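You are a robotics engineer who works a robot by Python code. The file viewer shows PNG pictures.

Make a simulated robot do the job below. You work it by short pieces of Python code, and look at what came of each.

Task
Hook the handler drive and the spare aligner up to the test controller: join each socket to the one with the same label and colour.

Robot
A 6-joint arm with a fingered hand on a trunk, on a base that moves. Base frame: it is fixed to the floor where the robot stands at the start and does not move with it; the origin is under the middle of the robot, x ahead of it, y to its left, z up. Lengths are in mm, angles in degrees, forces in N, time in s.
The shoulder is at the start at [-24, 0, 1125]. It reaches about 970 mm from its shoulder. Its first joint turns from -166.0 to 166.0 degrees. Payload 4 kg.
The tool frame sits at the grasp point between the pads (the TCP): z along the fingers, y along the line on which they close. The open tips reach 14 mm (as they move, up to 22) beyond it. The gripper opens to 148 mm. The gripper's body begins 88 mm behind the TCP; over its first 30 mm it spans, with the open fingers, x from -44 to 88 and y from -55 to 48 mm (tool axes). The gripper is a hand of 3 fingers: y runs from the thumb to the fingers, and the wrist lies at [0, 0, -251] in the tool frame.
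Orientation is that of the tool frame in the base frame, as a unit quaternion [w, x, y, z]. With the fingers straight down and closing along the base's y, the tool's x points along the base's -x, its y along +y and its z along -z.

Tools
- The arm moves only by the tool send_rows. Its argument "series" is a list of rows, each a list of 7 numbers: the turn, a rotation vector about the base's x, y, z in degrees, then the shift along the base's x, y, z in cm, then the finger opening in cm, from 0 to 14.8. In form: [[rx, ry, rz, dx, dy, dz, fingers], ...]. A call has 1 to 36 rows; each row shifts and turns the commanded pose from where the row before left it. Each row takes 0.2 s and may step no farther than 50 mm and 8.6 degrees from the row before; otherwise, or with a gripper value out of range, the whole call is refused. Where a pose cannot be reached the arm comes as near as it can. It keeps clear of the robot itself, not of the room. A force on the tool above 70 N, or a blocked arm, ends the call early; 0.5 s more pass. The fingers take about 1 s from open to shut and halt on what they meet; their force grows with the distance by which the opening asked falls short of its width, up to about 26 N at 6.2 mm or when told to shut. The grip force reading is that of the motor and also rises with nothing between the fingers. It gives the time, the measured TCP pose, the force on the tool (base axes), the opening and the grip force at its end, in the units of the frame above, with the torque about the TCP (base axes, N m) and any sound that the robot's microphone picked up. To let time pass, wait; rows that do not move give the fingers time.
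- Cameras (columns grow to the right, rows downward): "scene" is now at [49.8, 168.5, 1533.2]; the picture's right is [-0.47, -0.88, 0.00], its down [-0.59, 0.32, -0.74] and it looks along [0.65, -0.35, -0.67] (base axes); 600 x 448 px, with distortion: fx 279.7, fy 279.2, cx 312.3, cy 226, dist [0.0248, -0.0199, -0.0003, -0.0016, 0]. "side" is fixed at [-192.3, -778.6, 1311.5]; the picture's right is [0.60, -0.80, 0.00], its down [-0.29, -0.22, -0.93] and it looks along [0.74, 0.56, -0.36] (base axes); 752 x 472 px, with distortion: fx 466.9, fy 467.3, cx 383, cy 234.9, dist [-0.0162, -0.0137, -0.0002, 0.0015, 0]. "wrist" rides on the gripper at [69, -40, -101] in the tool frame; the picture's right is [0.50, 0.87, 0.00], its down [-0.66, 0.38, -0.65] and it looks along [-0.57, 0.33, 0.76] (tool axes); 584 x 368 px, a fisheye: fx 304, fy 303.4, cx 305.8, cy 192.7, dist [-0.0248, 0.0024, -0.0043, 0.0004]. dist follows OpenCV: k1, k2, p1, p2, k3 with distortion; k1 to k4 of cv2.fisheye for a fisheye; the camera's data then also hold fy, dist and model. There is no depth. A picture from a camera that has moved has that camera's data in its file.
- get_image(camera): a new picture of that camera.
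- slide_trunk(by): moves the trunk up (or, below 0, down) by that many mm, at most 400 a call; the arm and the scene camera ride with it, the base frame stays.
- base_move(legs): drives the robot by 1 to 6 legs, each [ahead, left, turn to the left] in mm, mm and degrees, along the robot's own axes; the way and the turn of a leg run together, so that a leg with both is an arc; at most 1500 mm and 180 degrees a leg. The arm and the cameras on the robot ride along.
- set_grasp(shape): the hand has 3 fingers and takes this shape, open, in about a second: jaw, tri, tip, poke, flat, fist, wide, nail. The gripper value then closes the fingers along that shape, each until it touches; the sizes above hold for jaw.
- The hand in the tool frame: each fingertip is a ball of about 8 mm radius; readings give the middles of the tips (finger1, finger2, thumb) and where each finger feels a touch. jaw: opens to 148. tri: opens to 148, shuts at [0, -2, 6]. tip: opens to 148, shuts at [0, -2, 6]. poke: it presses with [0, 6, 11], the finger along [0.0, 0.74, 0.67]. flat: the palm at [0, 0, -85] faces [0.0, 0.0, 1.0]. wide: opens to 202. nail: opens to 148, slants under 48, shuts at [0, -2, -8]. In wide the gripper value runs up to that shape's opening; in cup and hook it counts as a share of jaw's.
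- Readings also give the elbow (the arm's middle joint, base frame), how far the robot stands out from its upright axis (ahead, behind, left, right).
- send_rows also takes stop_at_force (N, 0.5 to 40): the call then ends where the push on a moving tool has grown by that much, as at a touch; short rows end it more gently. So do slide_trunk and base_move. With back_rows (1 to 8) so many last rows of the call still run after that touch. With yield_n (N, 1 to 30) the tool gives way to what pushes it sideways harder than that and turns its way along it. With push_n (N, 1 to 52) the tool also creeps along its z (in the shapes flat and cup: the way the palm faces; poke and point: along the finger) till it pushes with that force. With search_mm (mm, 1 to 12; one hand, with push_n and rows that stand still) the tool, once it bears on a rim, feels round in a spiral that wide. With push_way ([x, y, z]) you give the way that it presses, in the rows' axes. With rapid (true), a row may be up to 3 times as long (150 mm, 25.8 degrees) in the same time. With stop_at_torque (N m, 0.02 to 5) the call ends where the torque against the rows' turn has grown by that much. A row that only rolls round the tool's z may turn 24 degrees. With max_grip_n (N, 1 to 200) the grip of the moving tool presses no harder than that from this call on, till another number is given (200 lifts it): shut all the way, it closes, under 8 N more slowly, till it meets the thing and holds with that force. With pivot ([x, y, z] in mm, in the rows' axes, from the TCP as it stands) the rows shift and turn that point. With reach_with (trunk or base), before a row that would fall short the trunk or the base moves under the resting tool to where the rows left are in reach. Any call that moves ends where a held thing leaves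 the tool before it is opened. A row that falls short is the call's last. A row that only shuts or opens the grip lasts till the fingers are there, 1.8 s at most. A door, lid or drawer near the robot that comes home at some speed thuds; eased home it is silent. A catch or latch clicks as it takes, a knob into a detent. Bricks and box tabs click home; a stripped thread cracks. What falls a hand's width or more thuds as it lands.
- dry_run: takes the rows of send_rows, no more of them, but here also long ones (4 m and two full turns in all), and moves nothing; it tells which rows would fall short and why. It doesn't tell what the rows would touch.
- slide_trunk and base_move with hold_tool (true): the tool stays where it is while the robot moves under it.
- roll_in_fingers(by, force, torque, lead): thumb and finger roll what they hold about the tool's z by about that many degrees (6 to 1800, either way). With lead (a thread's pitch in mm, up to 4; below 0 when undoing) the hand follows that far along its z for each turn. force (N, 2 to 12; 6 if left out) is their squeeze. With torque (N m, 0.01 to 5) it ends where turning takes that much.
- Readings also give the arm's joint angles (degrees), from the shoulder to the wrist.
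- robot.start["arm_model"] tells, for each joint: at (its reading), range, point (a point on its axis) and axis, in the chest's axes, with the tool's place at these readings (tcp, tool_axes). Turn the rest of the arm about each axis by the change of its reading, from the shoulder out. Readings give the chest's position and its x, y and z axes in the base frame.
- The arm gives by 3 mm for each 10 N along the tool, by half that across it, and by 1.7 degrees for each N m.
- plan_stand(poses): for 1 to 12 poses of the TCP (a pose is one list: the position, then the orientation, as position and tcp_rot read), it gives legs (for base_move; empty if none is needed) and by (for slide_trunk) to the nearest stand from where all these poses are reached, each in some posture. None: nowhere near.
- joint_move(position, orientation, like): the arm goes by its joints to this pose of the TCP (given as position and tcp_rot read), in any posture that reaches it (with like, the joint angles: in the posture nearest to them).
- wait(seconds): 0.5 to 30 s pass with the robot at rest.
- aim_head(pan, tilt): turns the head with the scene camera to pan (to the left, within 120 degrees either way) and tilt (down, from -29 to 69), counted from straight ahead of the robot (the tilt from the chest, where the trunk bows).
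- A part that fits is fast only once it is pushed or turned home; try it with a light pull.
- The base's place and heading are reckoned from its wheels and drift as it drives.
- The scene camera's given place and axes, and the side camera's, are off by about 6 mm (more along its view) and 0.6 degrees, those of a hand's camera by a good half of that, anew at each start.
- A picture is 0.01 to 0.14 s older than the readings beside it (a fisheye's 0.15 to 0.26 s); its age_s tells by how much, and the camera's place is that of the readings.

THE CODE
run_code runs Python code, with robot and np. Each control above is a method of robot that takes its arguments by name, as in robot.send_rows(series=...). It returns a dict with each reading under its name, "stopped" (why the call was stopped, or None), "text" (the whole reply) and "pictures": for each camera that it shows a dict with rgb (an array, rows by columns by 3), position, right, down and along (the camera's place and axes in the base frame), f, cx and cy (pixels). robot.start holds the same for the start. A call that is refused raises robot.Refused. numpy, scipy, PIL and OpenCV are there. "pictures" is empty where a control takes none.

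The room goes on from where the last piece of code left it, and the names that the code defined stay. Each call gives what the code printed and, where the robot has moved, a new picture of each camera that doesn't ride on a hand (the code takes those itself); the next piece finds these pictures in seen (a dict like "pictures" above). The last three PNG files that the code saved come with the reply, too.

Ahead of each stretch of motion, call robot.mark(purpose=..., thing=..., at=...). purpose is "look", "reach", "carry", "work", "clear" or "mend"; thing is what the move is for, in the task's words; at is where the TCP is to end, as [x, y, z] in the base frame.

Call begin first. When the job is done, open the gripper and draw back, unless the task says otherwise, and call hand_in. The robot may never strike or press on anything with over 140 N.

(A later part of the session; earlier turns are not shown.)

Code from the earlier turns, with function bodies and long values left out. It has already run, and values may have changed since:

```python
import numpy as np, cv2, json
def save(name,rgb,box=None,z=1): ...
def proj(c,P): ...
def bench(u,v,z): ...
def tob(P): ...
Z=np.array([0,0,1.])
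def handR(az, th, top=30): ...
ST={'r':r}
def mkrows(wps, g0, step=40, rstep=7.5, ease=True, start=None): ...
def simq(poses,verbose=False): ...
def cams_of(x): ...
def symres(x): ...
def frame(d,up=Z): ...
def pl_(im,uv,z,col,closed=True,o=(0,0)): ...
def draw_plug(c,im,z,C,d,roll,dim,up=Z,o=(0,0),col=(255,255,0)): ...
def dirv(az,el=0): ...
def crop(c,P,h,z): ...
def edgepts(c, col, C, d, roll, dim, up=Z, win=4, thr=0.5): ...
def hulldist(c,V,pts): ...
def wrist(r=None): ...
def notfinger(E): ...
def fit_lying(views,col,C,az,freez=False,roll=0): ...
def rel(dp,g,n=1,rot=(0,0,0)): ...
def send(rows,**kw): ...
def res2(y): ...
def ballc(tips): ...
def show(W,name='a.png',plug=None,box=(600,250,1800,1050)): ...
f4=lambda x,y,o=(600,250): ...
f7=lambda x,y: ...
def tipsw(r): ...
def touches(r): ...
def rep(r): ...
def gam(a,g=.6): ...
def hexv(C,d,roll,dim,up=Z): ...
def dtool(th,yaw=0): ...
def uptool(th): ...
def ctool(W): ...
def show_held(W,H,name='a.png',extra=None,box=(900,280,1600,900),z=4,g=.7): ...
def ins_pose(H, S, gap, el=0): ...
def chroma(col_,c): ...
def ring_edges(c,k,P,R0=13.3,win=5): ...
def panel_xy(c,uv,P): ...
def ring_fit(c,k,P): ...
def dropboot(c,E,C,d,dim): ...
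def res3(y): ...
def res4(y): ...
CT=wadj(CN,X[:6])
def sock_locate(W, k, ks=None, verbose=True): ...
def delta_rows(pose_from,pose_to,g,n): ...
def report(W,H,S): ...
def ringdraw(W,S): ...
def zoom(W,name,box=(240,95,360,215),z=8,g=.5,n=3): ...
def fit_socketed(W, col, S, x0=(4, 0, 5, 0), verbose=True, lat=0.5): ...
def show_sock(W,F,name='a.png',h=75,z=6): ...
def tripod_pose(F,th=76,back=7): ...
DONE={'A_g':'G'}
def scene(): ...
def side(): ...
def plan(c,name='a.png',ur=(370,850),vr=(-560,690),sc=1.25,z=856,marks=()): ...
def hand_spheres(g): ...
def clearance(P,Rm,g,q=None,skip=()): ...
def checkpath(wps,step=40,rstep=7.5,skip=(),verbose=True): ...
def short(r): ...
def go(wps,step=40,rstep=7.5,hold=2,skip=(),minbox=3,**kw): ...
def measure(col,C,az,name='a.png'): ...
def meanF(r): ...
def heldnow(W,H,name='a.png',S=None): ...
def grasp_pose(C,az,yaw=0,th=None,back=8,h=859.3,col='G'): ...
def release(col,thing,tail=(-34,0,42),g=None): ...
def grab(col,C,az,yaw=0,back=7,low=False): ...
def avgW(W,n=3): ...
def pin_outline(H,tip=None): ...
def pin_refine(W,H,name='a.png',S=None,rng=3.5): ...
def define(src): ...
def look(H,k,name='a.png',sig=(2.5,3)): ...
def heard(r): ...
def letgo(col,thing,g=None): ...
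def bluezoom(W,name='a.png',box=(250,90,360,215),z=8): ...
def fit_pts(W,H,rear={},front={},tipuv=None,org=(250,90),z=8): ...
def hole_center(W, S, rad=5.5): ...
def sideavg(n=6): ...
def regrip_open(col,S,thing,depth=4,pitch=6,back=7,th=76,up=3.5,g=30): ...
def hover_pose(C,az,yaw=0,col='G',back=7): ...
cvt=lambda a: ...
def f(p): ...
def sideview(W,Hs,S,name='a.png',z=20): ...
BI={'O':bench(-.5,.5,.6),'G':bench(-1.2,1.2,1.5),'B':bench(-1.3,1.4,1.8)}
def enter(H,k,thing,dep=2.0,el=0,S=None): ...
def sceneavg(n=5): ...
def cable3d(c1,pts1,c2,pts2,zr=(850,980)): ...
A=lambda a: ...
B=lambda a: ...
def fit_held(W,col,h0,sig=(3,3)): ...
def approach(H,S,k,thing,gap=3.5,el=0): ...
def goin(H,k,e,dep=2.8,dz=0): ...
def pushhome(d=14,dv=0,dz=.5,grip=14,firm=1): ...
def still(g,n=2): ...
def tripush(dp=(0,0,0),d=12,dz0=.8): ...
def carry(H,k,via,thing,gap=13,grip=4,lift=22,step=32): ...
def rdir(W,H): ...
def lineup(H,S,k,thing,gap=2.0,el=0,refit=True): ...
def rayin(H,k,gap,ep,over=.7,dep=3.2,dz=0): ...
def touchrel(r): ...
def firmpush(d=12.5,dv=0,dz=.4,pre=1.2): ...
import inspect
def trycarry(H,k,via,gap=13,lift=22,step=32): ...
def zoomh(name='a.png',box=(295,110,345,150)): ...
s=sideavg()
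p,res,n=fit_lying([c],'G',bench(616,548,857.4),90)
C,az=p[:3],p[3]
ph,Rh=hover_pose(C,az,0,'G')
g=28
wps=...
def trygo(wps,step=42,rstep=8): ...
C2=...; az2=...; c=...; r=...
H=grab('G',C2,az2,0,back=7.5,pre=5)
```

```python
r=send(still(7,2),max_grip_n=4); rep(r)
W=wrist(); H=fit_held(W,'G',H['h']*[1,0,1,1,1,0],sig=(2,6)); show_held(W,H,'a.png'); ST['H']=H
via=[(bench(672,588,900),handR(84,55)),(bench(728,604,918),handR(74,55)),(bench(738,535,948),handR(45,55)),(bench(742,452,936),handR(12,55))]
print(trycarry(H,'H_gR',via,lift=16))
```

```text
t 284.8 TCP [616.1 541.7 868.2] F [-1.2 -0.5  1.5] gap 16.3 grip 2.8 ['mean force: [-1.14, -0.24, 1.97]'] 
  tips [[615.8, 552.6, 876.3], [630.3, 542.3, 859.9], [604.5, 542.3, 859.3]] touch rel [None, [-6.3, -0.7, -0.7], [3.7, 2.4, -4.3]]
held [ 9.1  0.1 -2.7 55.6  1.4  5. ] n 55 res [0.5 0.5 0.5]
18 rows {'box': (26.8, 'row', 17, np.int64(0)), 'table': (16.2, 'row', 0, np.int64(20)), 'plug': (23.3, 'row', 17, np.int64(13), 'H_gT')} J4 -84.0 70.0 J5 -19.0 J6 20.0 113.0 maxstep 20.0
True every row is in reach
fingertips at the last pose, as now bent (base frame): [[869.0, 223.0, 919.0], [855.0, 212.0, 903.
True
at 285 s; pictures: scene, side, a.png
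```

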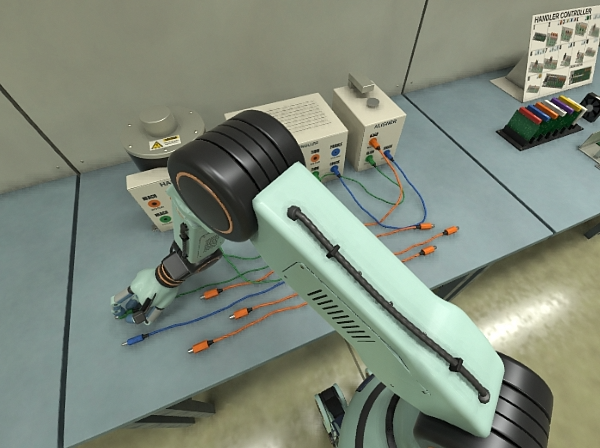

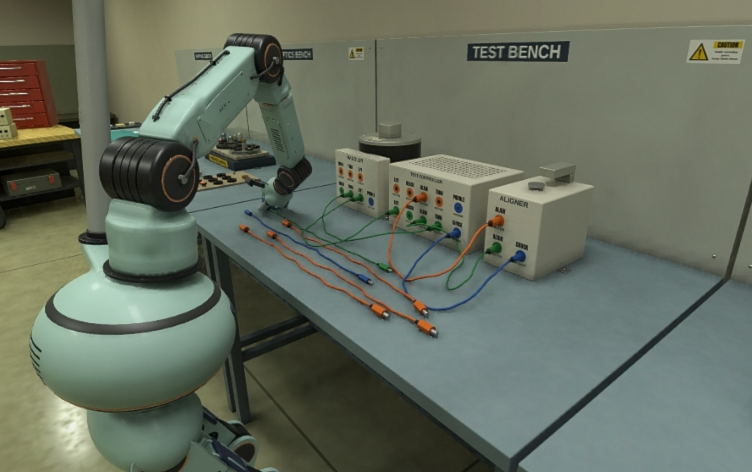

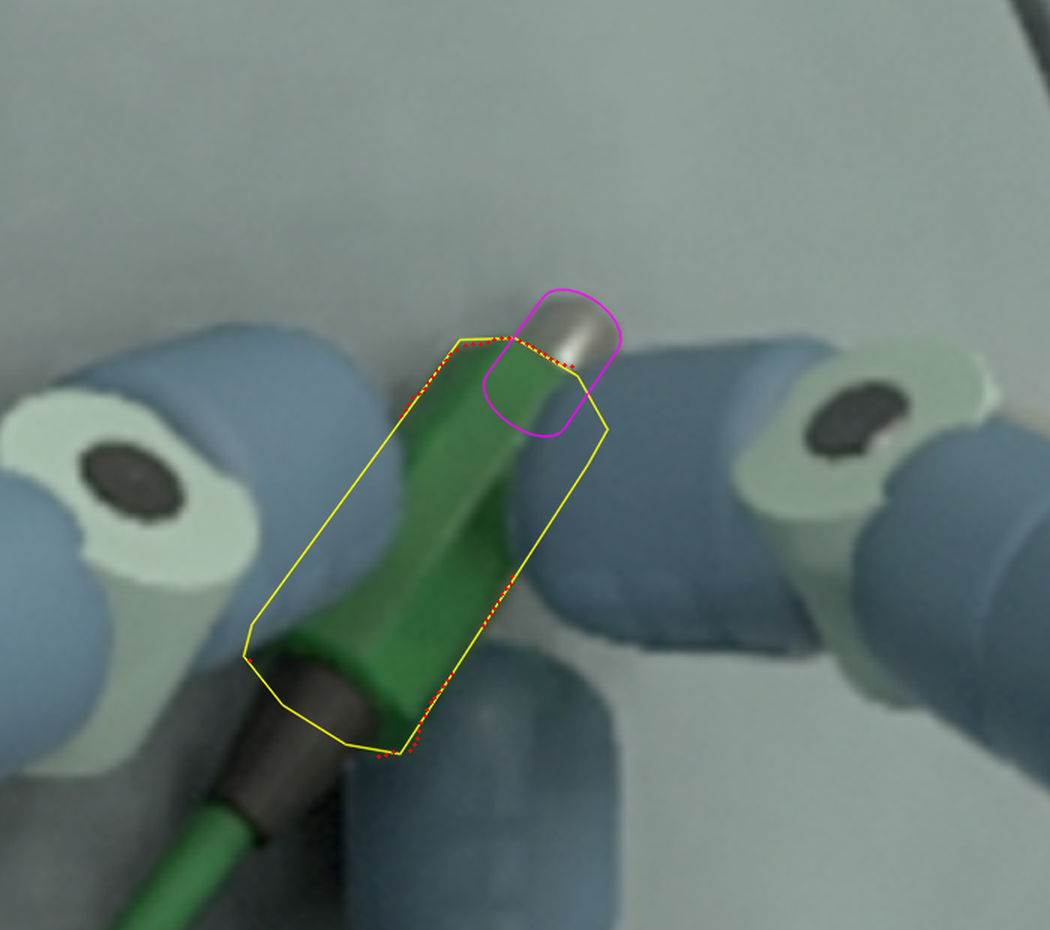

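```python
r=send(rel(Z*1.2,7,1)+still(7,2),max_grip_n=4); rep(r); tt=touchrel(r)
if tt[1] is not None and tt[2] is not None and r['gripper_opening']<14.5 if 'gripper_opening' in r else tt[1] is not None and tt[2] is not None:
    W=wrist(); H=fit_held(W,'G',H['h']*[1,0,1,1,1,0],sig=(2,6))
    H,S=carry(H,'H_gR',via,'green REACH plug to the handler',gap=13,grip=4,lift=16,step=30)
    c=sceneavg(); plan(c,'c.png')
```

```text
t 285.6 TCP [615.9 541.5 868.2] F [ 0.7 -1.1  0.9] gap 14.1 grip 2.9 ['mean force: [-0.25, -0.53, 0.45]'] 
  tips [[615.9, 551.6, 875.8], [629.7, 541.8, 859.7], [603.6, 542.1, 858.7]] touch rel [None, [-6.3, 0.2, -0.7], [5.3, 1.1, -0.9]]
held [ 9.6  0.1 -2.4 55.6  0.5  3.5] n 52 res [0.4 0.4 0.5]
18 rows {'box': (27.2, 'row', 17, np.int64(0)), 'table': (15.9, 'row', 0, np.int64(20)), 'plug': (23.0, 'row', 17, np.int64(13), 'H_gT')} J4 -85.0 69.0 J5 -19.0 J6 20.0 113.0 maxstep 20.0
t 289.7 TCP [779.6 425.3 912.5] F [ 0.3 -0.5 -0.5] gap 15.0 grip 3.2 ['mean force: [0.28, 0.16, 0.01]'] 
  tips [[789.4, 426.1, 918.6], [779.7, 411.7, 903.5], [780.5, 438.8, 903.1]] touch rel [None, [0.0, 7.3, -0.8], [-0.8, -6.6, 1.1]]
rings [('H_oR', 60), ('H_oT', 34), ('H_oL', 23), ('H_gR', 40)] shift [0.3 1.1 1. ] socket [827.  423.9 899. ]
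held [ 9.6  0.3 -2.7 52.1  0.4 -5.8] n 54 res [0.3 0.3 0.3]
tip-socket [-12.9   0.7   3.2] axis [57.2 -0.3  3.6]
pin shift px -1.0 0.75 score 2.32
tip-socket [-13.4   0.6   2.8] axis [57.2 -0.3  3.6]
at 290 s; pictures: scene, side, a.png, b.png, c.png
```

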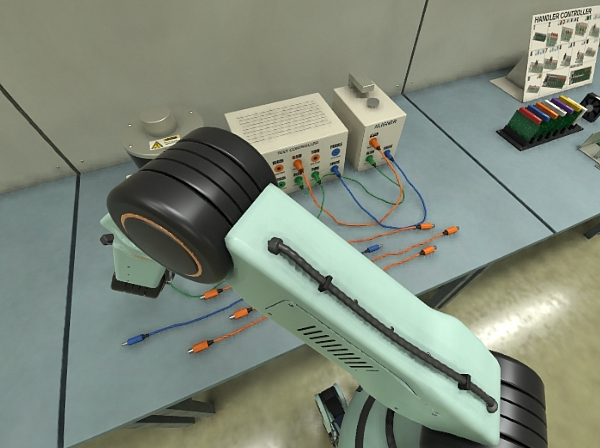

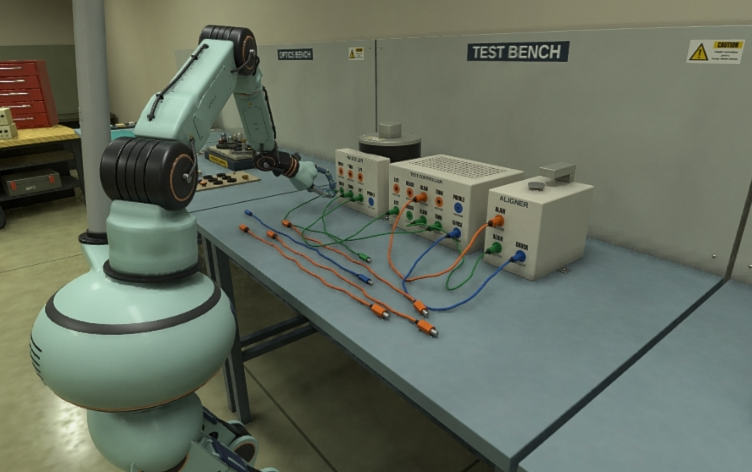

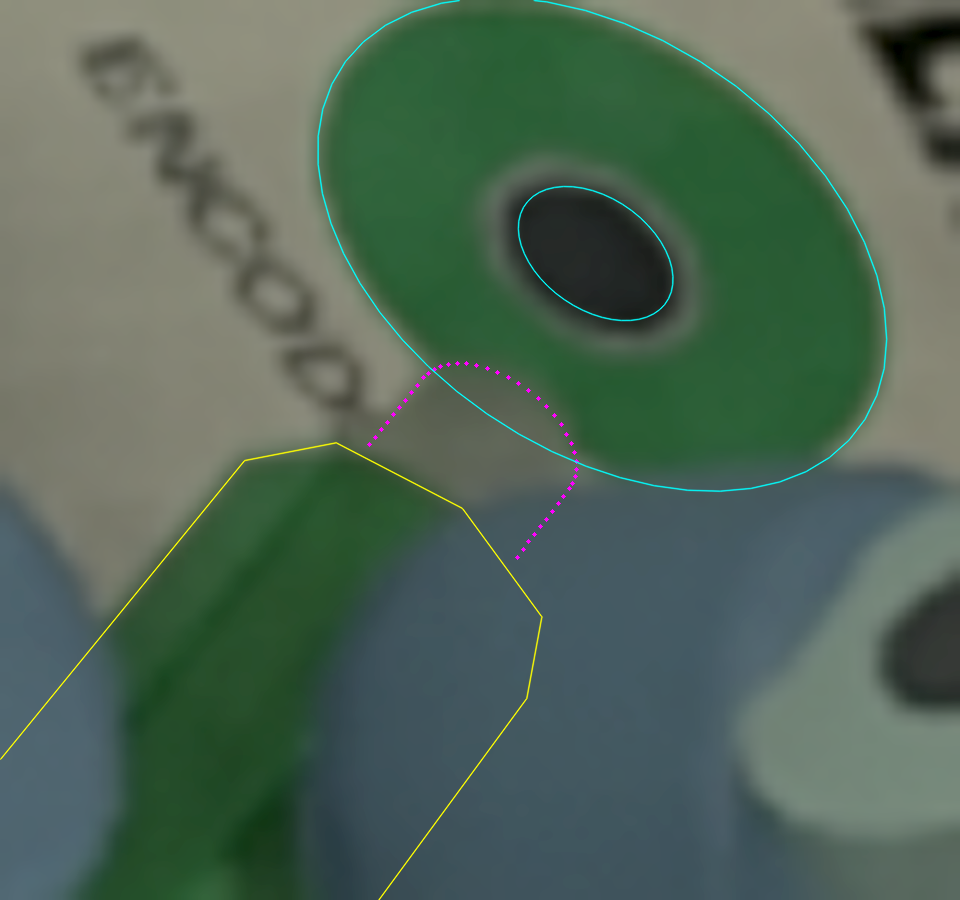

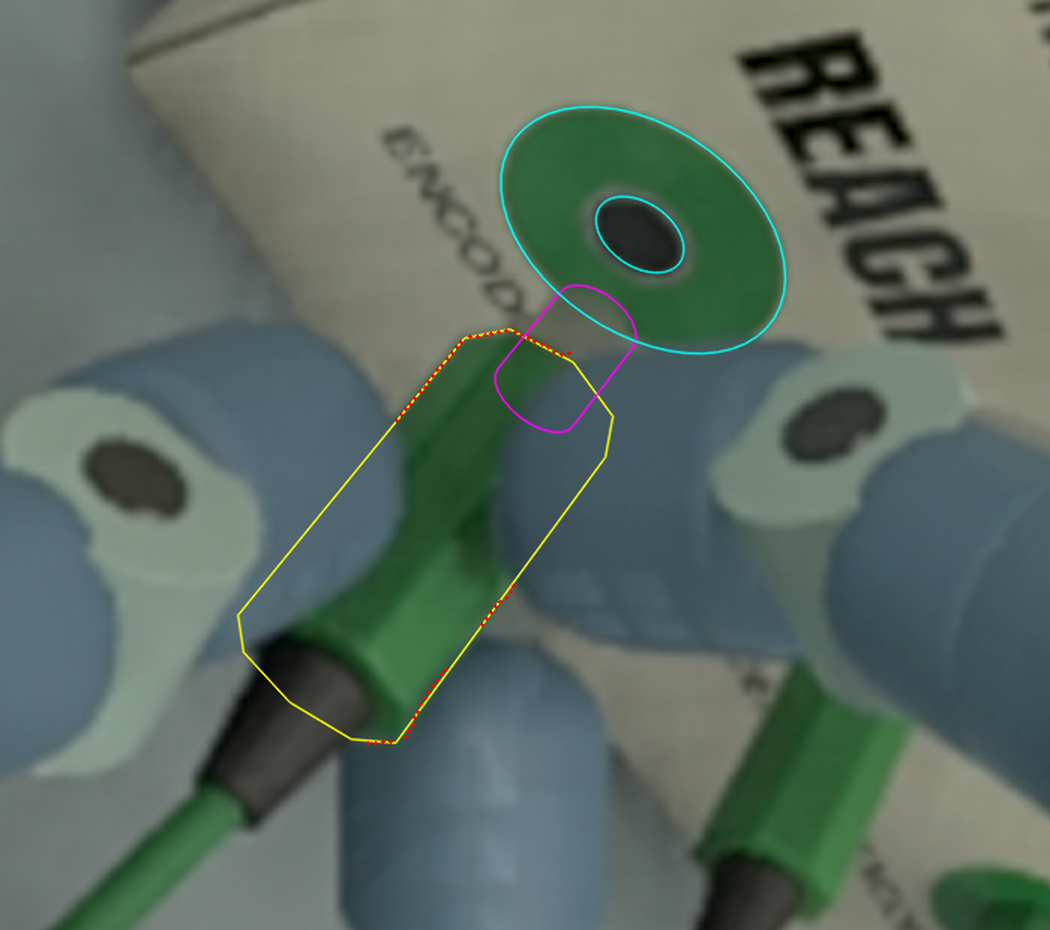

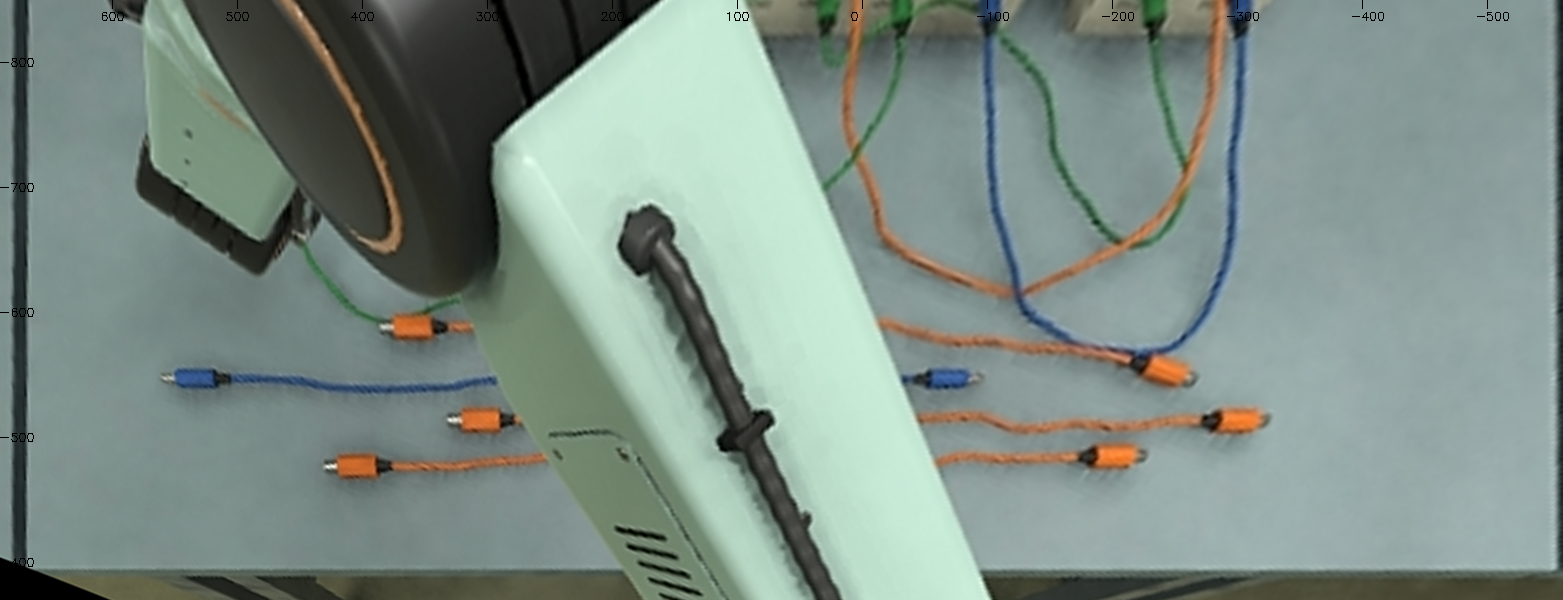

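```python
BI['G']=bench(-.7,.6,.8); H1=dict(H)
H,S,e=approach(H,S,'H_gR','green REACH plug into the handler',gap=4.0)
print(proj(CT,H1['tip']),proj(CT,H['tip']),proj(ST['W'],S)); zoomh('b.png')
```

```text
t 290.6 TCP [787.3 424.9 914.3] F [ 0.1  0.2 -0.7] gap 15.0 grip 2.8 ['mean force: [0.13, 0.0, -0.13]'] 
  tips [[797.4, 425.7, 919.8], [786.8, 411.1, 905.5], [787.5, 438.2, 904.8]] touch rel [None, [-0.2, 6.7, -0.5], [-0.6, -7.5, 1.4]]
rings [('H_oR', 60), ('H_oT', 26), ('H_gR', 30)] shift [-0.7  1.6  1.8] socket [826.  424.4 899.8]
held [ 9.6  0.1 -3.1 51.1  0.8 -6. ] n 44 res [0.4 0.4 0.4]
tip-socket [-4.3  0.7  2.1] axis [57.3  0.2  1.1]
pin shift px -1.25 0.75 score 1.08
tip-socket [-4.9  0.7  1.6] axis [57.3  0.2  1.1]
err [-4.2  0.1  0.8]
[[322.9 123.6]] [[322.9 123.5]] [[326.1 118.5]]
at 291 s; pictures: scene, side, a.png, b.png
```

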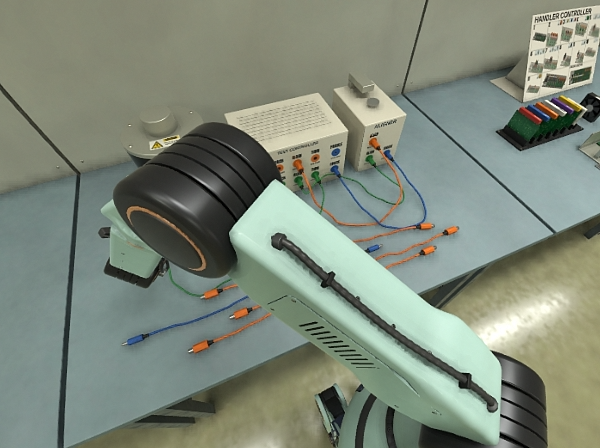

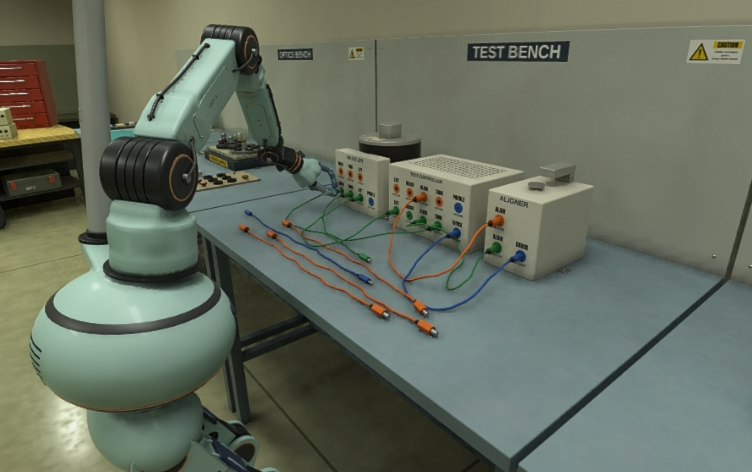

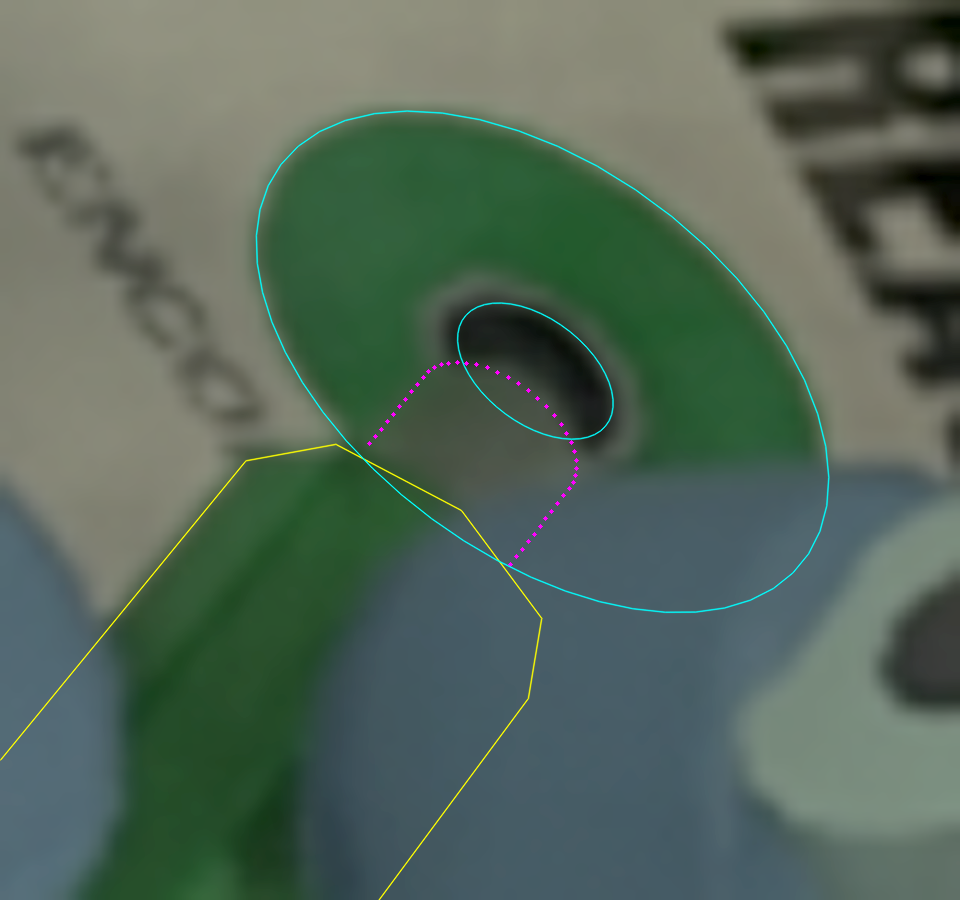

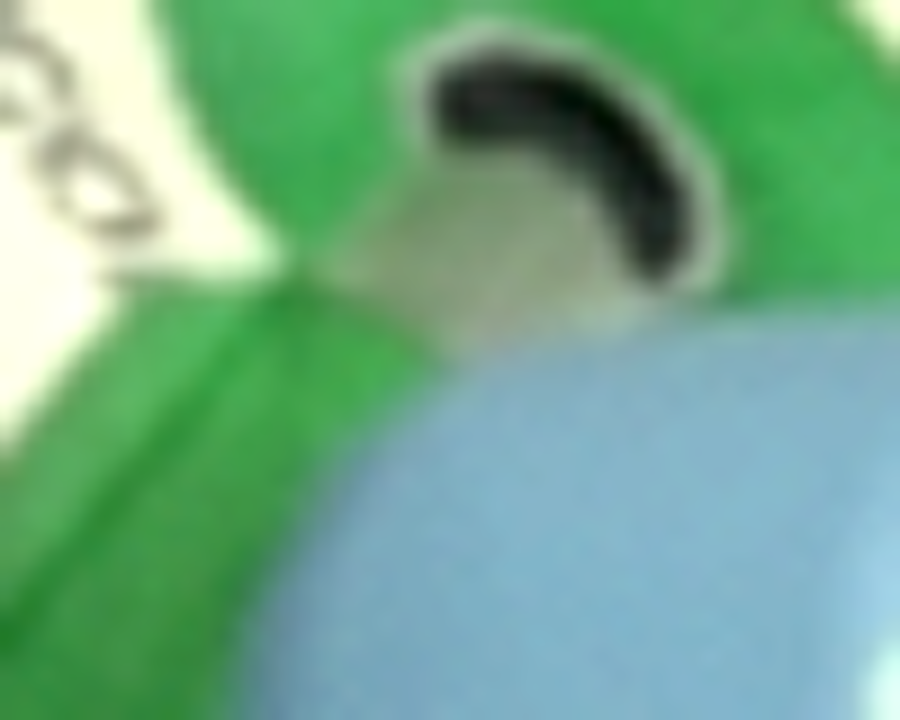

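```python
define('''
def slidein(H,k,e,pre=1.1,over=1.0,dep=3.2,back=.5):
    g=GSHUT[H['col']]; b=tob(rdir(ST['W'],H)); e=np.array(e,float); pre=min(pre,-e[0]-.3); lat=b*[0,1,1]
    r=send(rel(bench(*(-b*pre-e)),g,2)+rel(bench(*(b*(pre+over))),g,2)+rel(U*1.0,g,1)+rel(bench(*(np.array([dep-over-1,0,0])-lat*over*back)),g,1)+still(g,2)); rep(r); print('F',tob(meanF(r)),'ray',b)
    H,S=look(H,k,'b.png'); c=proj(ST['W'],S)[0].astype(int); zoomh('a.png',(c[0]-28,c[1]-18,c[0]+22,c[1]+22)); return H,S
''')
H,S=slidein(H,'H_gR',(-3.8,.2,1.05))
```

```text
t 292.3 TCP [793.3 426.2 911.7] F [-2.2  0.8  0.1] gap 15.0 grip 3.4 ['mean force: [-1.77, 0.97, -0.28]'] 
  tips [[803.5, 427.0, 917.2], [793.1, 413.4, 902.3], [793.4, 438.4, 903.0]] touch rel [None, [0.3, 6.5, -0.3], [-0.6, -4.7, -0.8]]
F [-2.   0.5 -0.3] ray [ 1.  -0.8 -1.2]
rings [('H_oR', 60), ('H_oT', 23)] shift [-0.1  1.5  1.3] socket [826.7 424.5 899.4]
held [ 9.2  0.1 -3.5 48.6  0.9  1.7] n 45 res [0.4 0.4 0.4]
tip-socket [1.  0.9 1.4] axis [57.2  0.4  3.5]
pin shift px -0.75 1.5 score 0.73
tip-socket [0.3 0.6 1.1] axis [57.2  0.4  3.5]
at 292 s; pictures: scene, side, b.png, a.png
```

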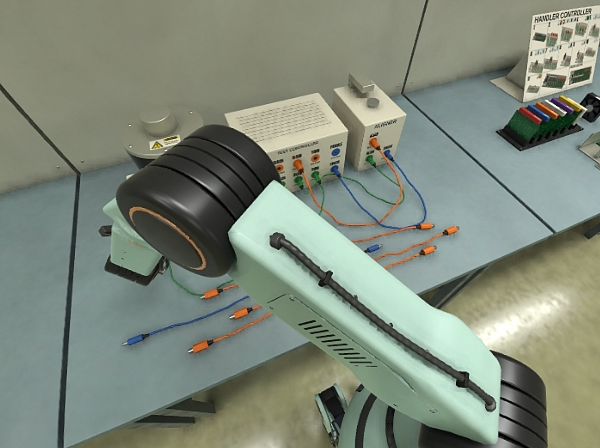

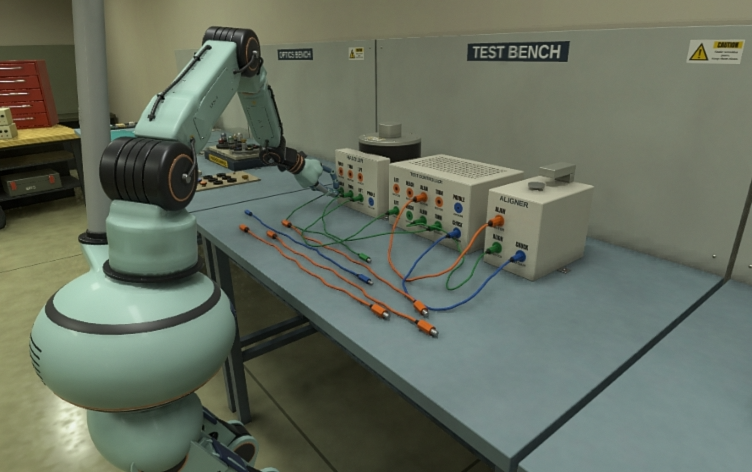

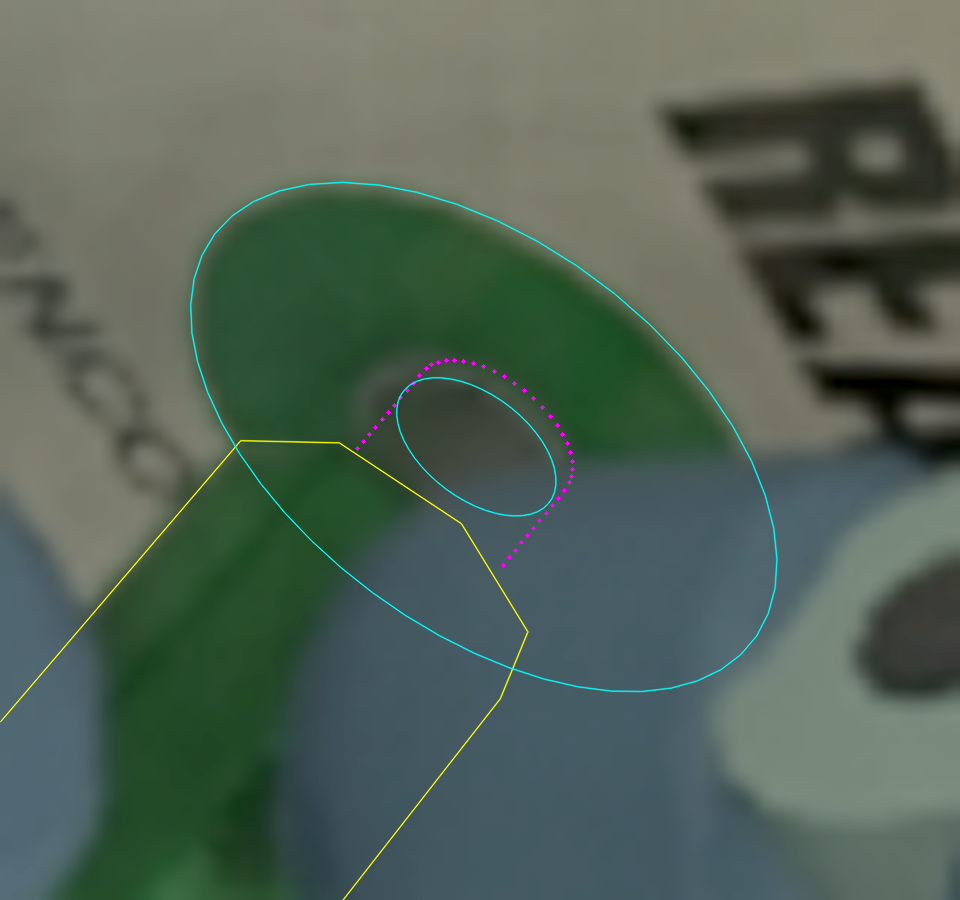

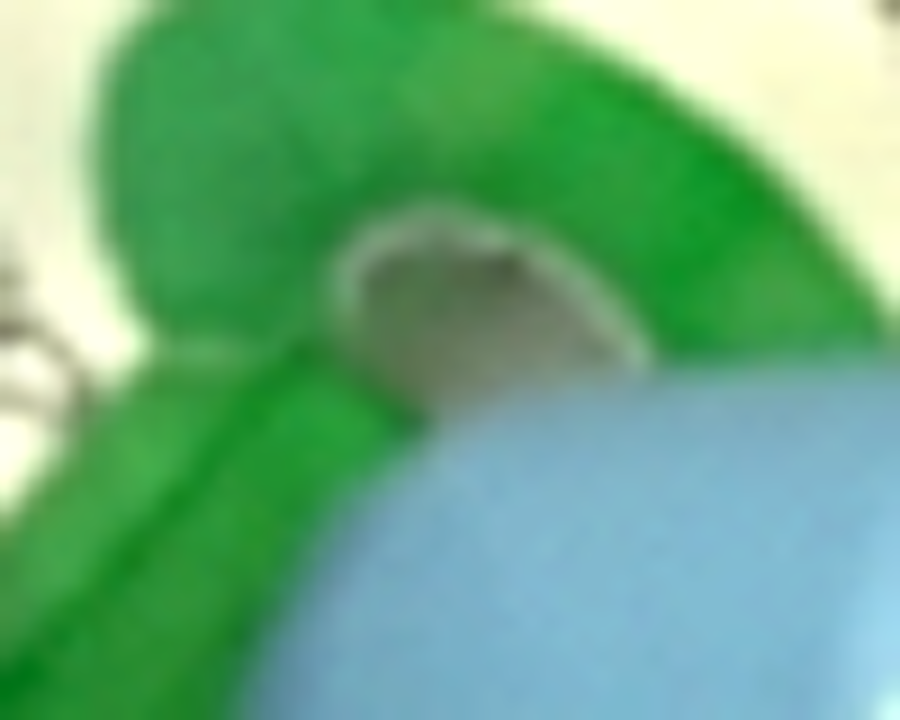

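```python
r=firmpush(12.5,0.3,1.2,pre=1.5)
```

```text
t 293.0 TCP [796.1 425.2 912.6] F [-3.2  0.3  0.4] gap 14.9 grip 9.9 ['mean force: [-3.03, 0.75, 0.13]'] 
  tips [[800.5, 424.8, 916.6], [796.1, 412.8, 904.2], [795.8, 436.5, 904.3]] touch rel [[3.1, -0.6, -8.4], [0.3, 5.1, 0.1], [-0.3, -4.6, 0.7]]
F [-3.1  0.   0.1]
t 295.0 TCP [799.8 424.9 914. ] F [-6.4 -0.4  0.6] gap 14.1 grip 12.4 [] stopped in row 7: the force on the tool changed by as much as was asked; the commanded pose now lies on the row's line, as far along as the tool got
  tips [[802.8, 424.9, 917.2], [799.8, 412.2, 906.2], [799.5, 436.2, 905.7]] touch rel [[4.6, 0.7, -8.4], [-1.3, 4.5, -1.2], [0.3, -4.8, 0.2]]
F [-6.4 -0.4  0.6]
at 295 s; pictures: scene, side, b.png
```

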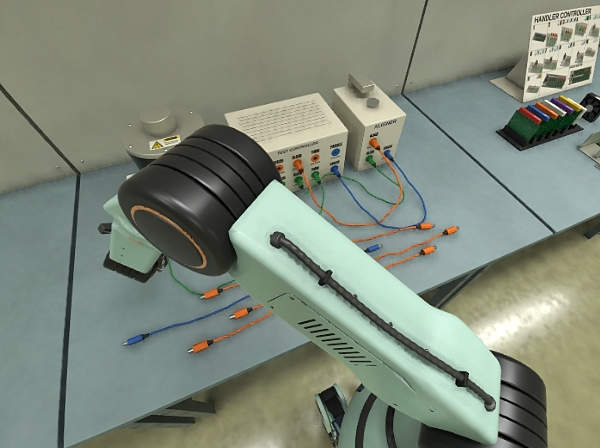

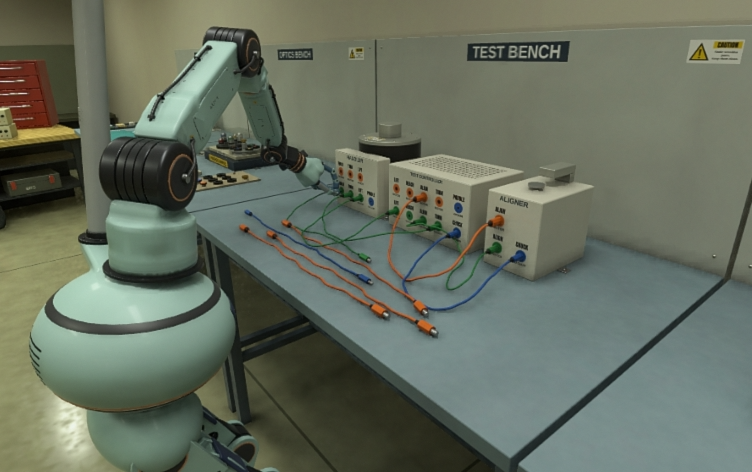

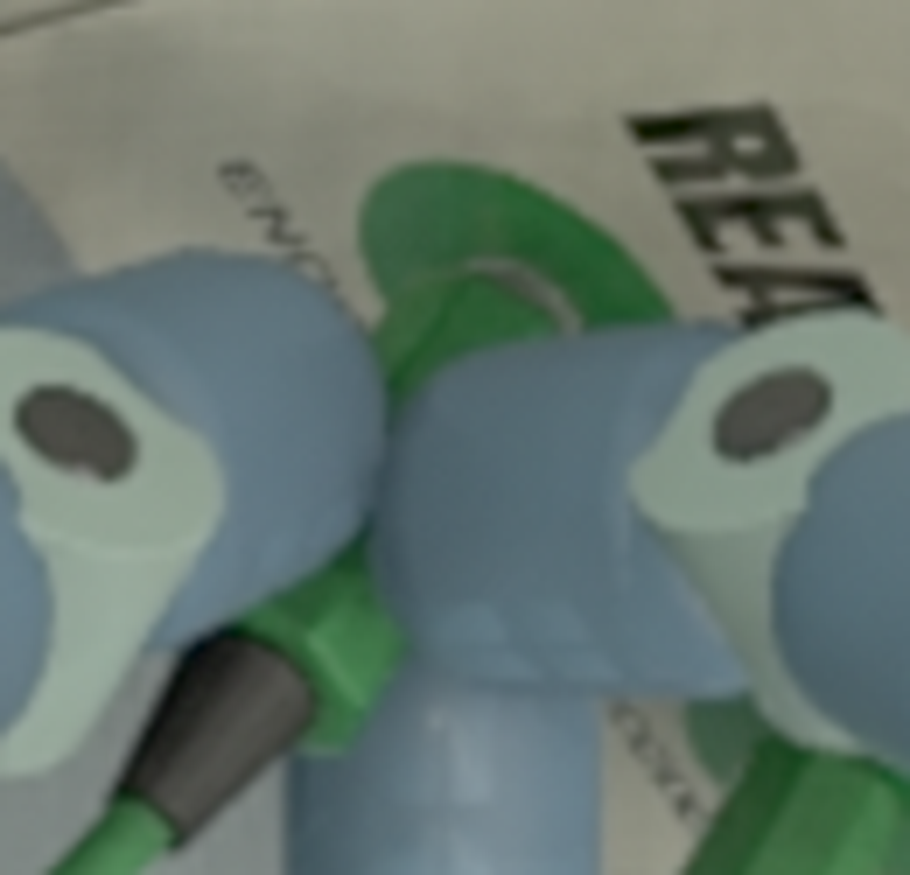

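```python
print(ST['r']['text'])
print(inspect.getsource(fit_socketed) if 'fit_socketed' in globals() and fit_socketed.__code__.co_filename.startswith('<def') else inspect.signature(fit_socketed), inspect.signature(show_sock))
W=avgW(wrist()); S=sock_locate(W,'H_gR'); H2=fit_held(W,'G',[8,0,-3,50,1,2],sig=(2.5,3)); report(W,H2,S); show_held(W,H2,'a.png',ringdraw(W,S))
sideview(W,[H2],S,'b.png')
```

```text
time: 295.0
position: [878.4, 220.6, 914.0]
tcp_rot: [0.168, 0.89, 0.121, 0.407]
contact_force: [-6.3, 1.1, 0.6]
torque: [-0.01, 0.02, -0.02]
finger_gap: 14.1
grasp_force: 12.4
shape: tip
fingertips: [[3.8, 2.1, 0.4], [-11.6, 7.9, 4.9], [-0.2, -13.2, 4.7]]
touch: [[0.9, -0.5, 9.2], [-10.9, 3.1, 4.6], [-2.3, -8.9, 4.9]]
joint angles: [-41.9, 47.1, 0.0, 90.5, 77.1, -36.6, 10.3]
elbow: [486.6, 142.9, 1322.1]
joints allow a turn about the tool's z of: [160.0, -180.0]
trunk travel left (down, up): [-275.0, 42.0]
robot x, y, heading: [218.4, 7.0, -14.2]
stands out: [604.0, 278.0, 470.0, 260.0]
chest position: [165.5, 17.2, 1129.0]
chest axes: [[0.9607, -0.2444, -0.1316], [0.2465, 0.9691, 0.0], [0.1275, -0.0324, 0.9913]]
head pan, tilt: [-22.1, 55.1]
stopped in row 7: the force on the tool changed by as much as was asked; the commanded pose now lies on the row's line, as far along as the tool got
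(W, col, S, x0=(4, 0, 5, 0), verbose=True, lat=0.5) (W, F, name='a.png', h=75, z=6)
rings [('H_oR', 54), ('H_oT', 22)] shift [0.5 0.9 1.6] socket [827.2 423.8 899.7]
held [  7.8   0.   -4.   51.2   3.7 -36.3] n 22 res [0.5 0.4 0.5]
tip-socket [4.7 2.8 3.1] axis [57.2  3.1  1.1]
at 295 s; pictures: a.png, b.png
```

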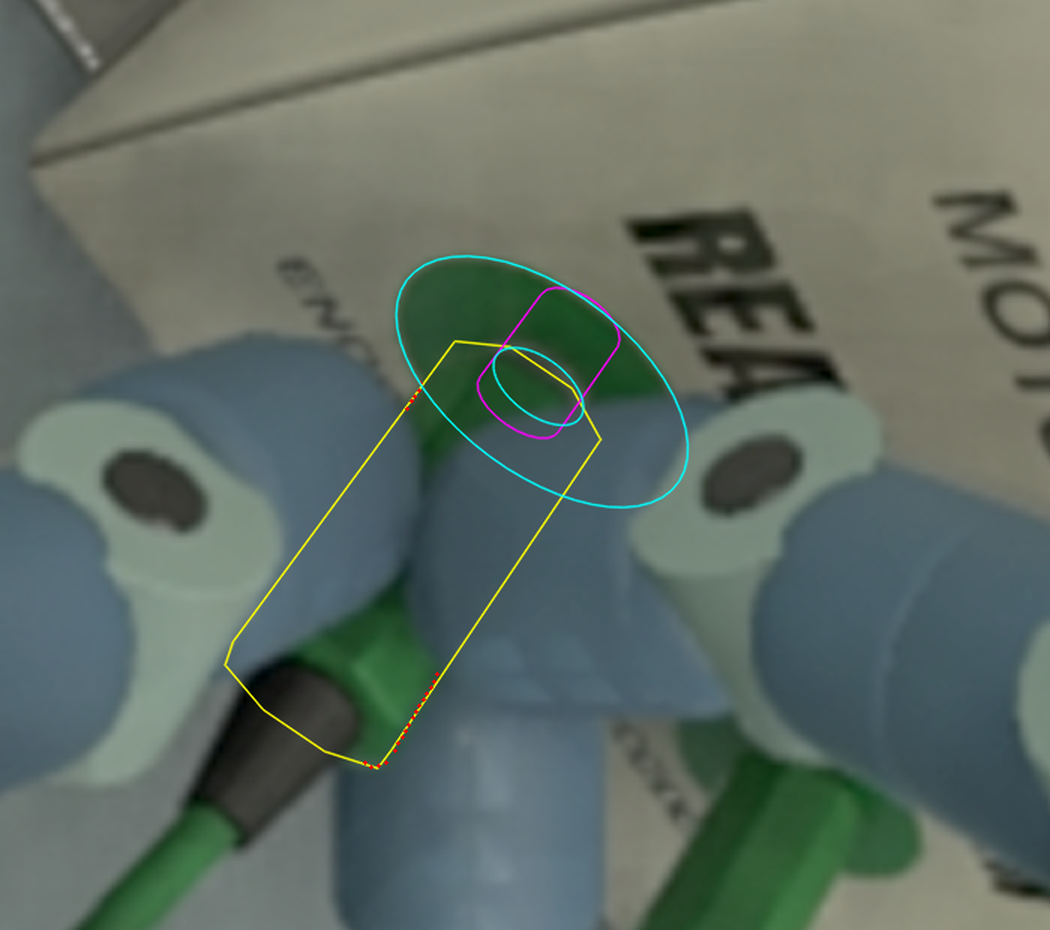

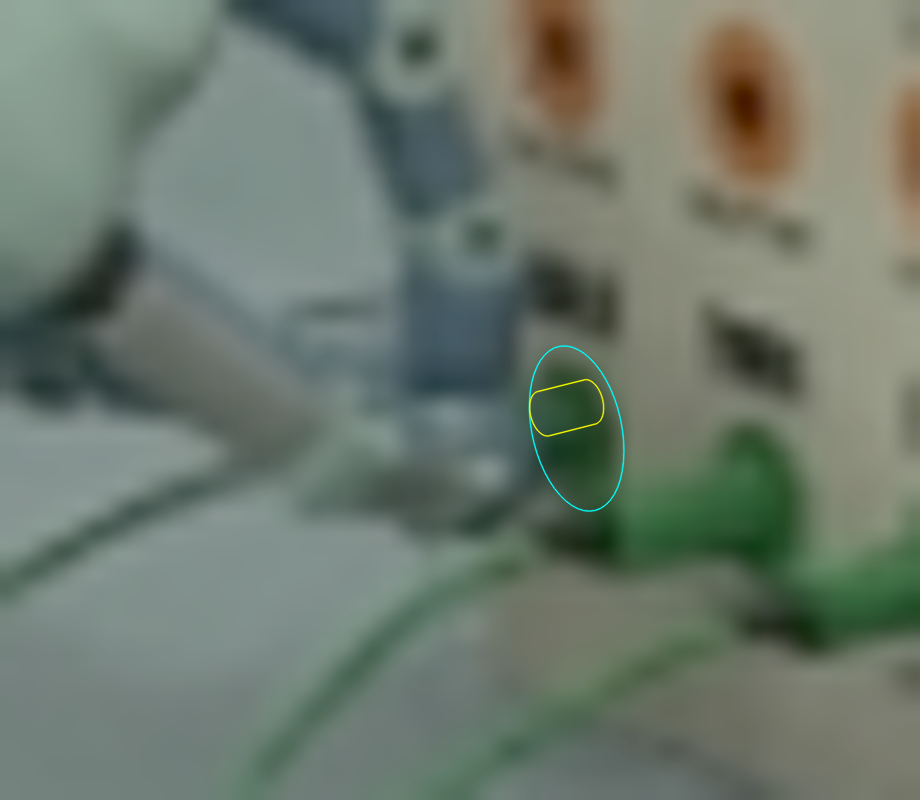

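```python
Fs=fit_socketed(W,'G',S,x0=(5,0,-3,0)); show_sock(W,Fs,'a.png'); print({k:(tob(v) if isinstance(v,np.ndarray) and v.shape==(3,) else v) for k,v in Fs.items() if k not in('E',)})
p_,R_=W['pose']; print(tob(p_), tob(W['tips']@R_.T+p_), tob(S))
```

```text
depth,yaw,pitch,roll [13.8  0.6 -0.4  0.5 -0.   0. ] n 1 res 0.02
{'x': array([13.8,  0.6, -0.4,  0.5, -0. ,  0. ]), 'C': array([816.7, 423.7, 899.8]), 'd': array([ 1.,  0., -0.]), 'col': 'G', 'S': array([827.2, 423.8, 899.7])}
[799.9 425.  914.2] [[802.9 425.1 917.4]
 [799.9 412.4 906.4]
 [799.6 436.3 905.9]] [827.2 423.8 899.7]
at 295 s; pictures: a.png
```

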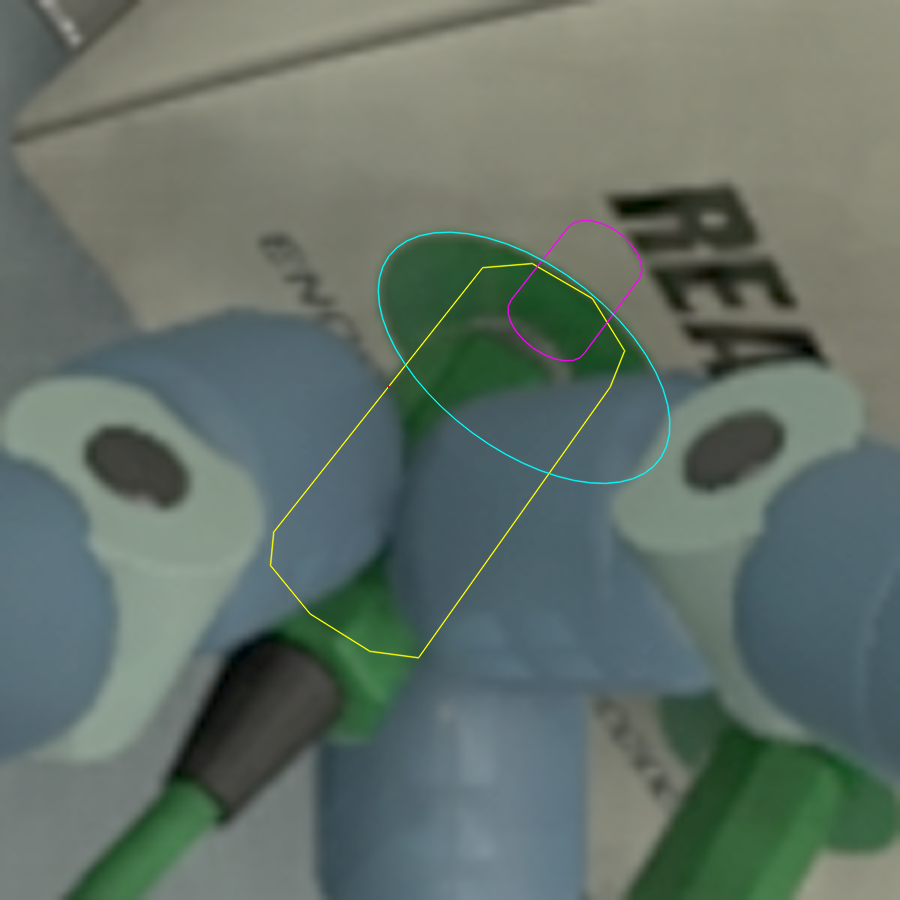

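```python
define('''
def overlay(W,col,S,cands,name='a.png',z=10,h=48,roll=0):
    dim=DIM[col]; im,o=crop(W,S-U*18,h,z); im=gam(im,.6)
    for (dep,yaw,pit),cc in zip(cands,[(255,255,0),(255,0,0),(0,200,255),(255,0,255)]):
        d=dirv(yaw,pit); Cc=S+d*(dep-dim[2]-dim[0]/2); hv=hexv(Cc,d,roll,dim); uv=proj(W,hv)
        pl_(im,cv2.convexHull(uv.astype(np.float32))[:,0],z,cc,o=o); dd,a,b=frame(d); an=np.linspace(0,2*np.pi,30)
        pl_(im,proj(W,Cc-d*dim[0]/2+4.3*(np.cos(an)[:,None]*a+np.sin(an)[:,None]*b)),z,cc,o=o)
    save(name,im)
''')
overlay(W,'G',S,[(4.8,0,0),(4.8,0,-4)],'a.png'); overlay(W,'G',S,[(4.8,-1.5,-4)],'b.png',roll=0)
```

```text
at 295 s; pictures: a.png, b.png
```

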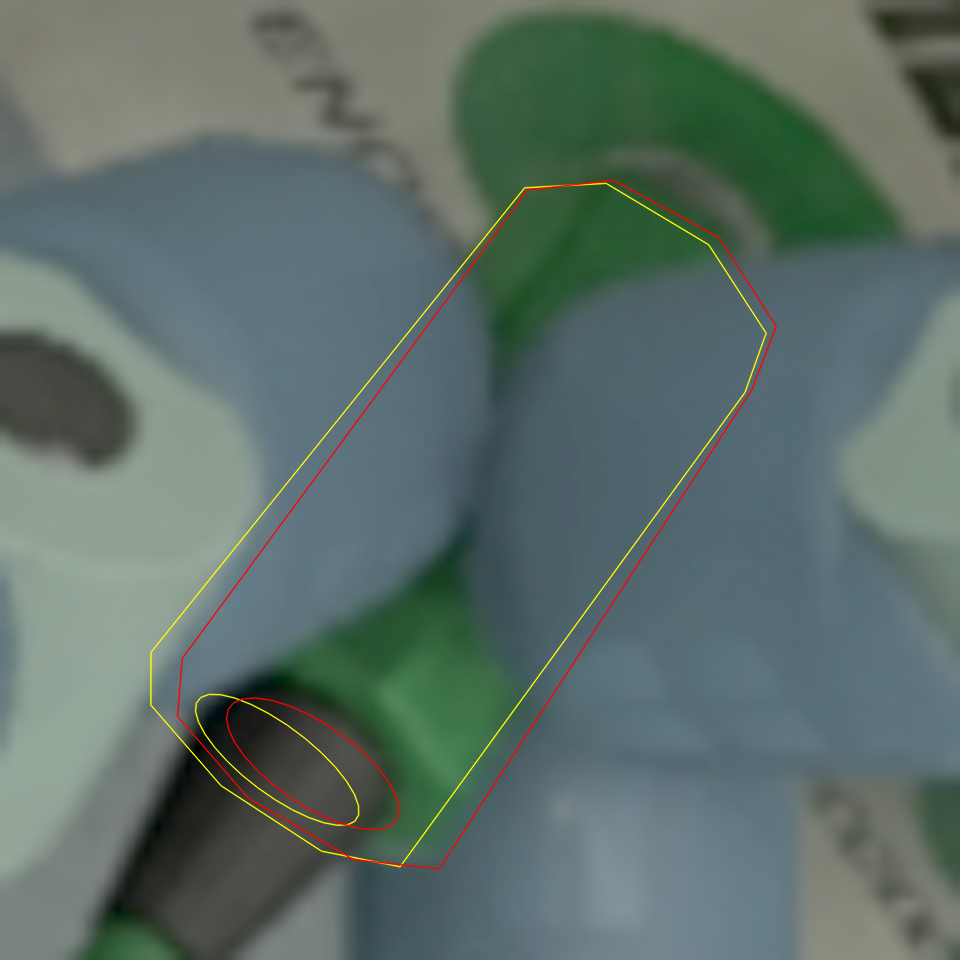

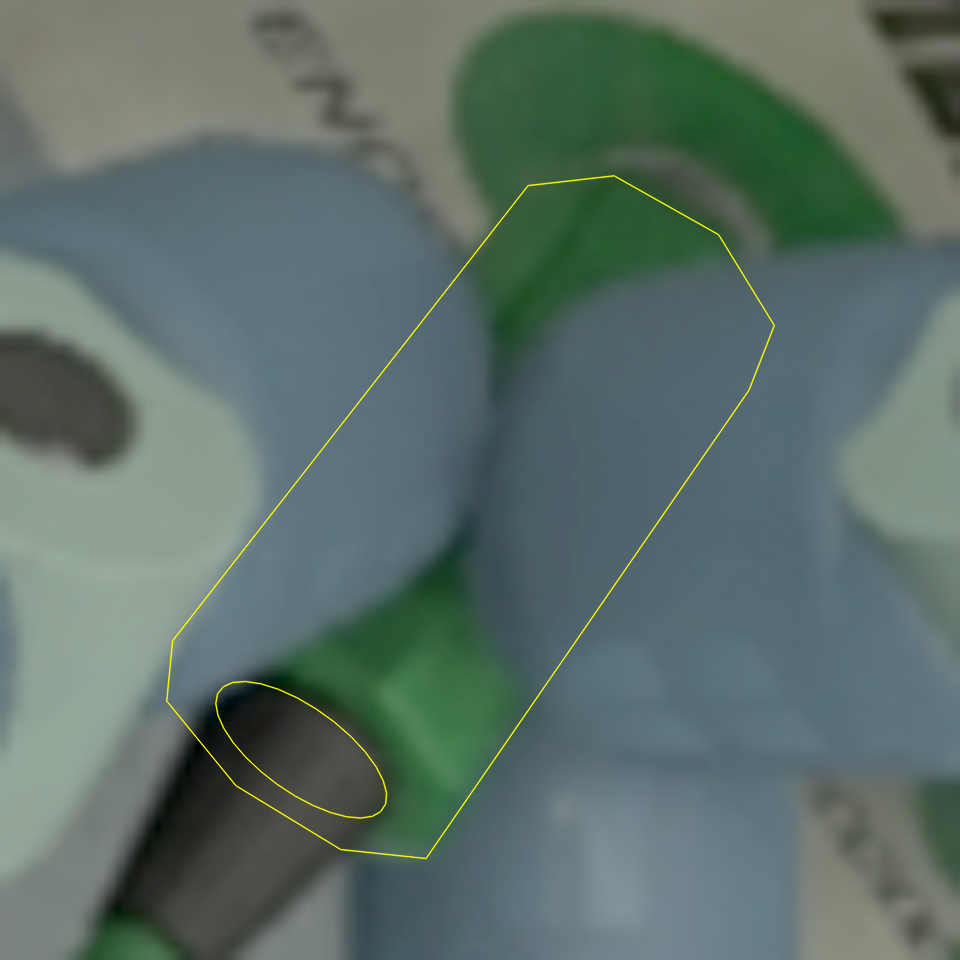

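```python
r=send(rel(bench(-1.5,-.5,-2.2),0,2)+rel(bench(10.5,0,0),0,6)+still(0,2),max_grip_n=12,stop_at_force=11); rep(r); print('F',tob(meanF(r)))
W=avgW(wrist()); ST['W']=W; zoom(W,'b.png',(240,90,370,215),7,.6)
```

```text
t 297.1 TCP [805.2 425.3 912.9] F [-14.1  -0.3   1.3] gap 16.0 grip 12.1 ['mean force: [-13.66, 3.58, 2.57]', 'heard: snap'] 
  tips [[809.3, 424.5, 916.2], [803.7, 412.7, 904.7], [805.1, 436.9, 904.9]] touch rel [[5.1, 1.5, -7.4], [1.0, 5.2, -1.4], [-0.4, -5.0, 0.6]]
F [-14.1   0.2   2.6]
at 297 s; pictures: scene, side, b.png
```

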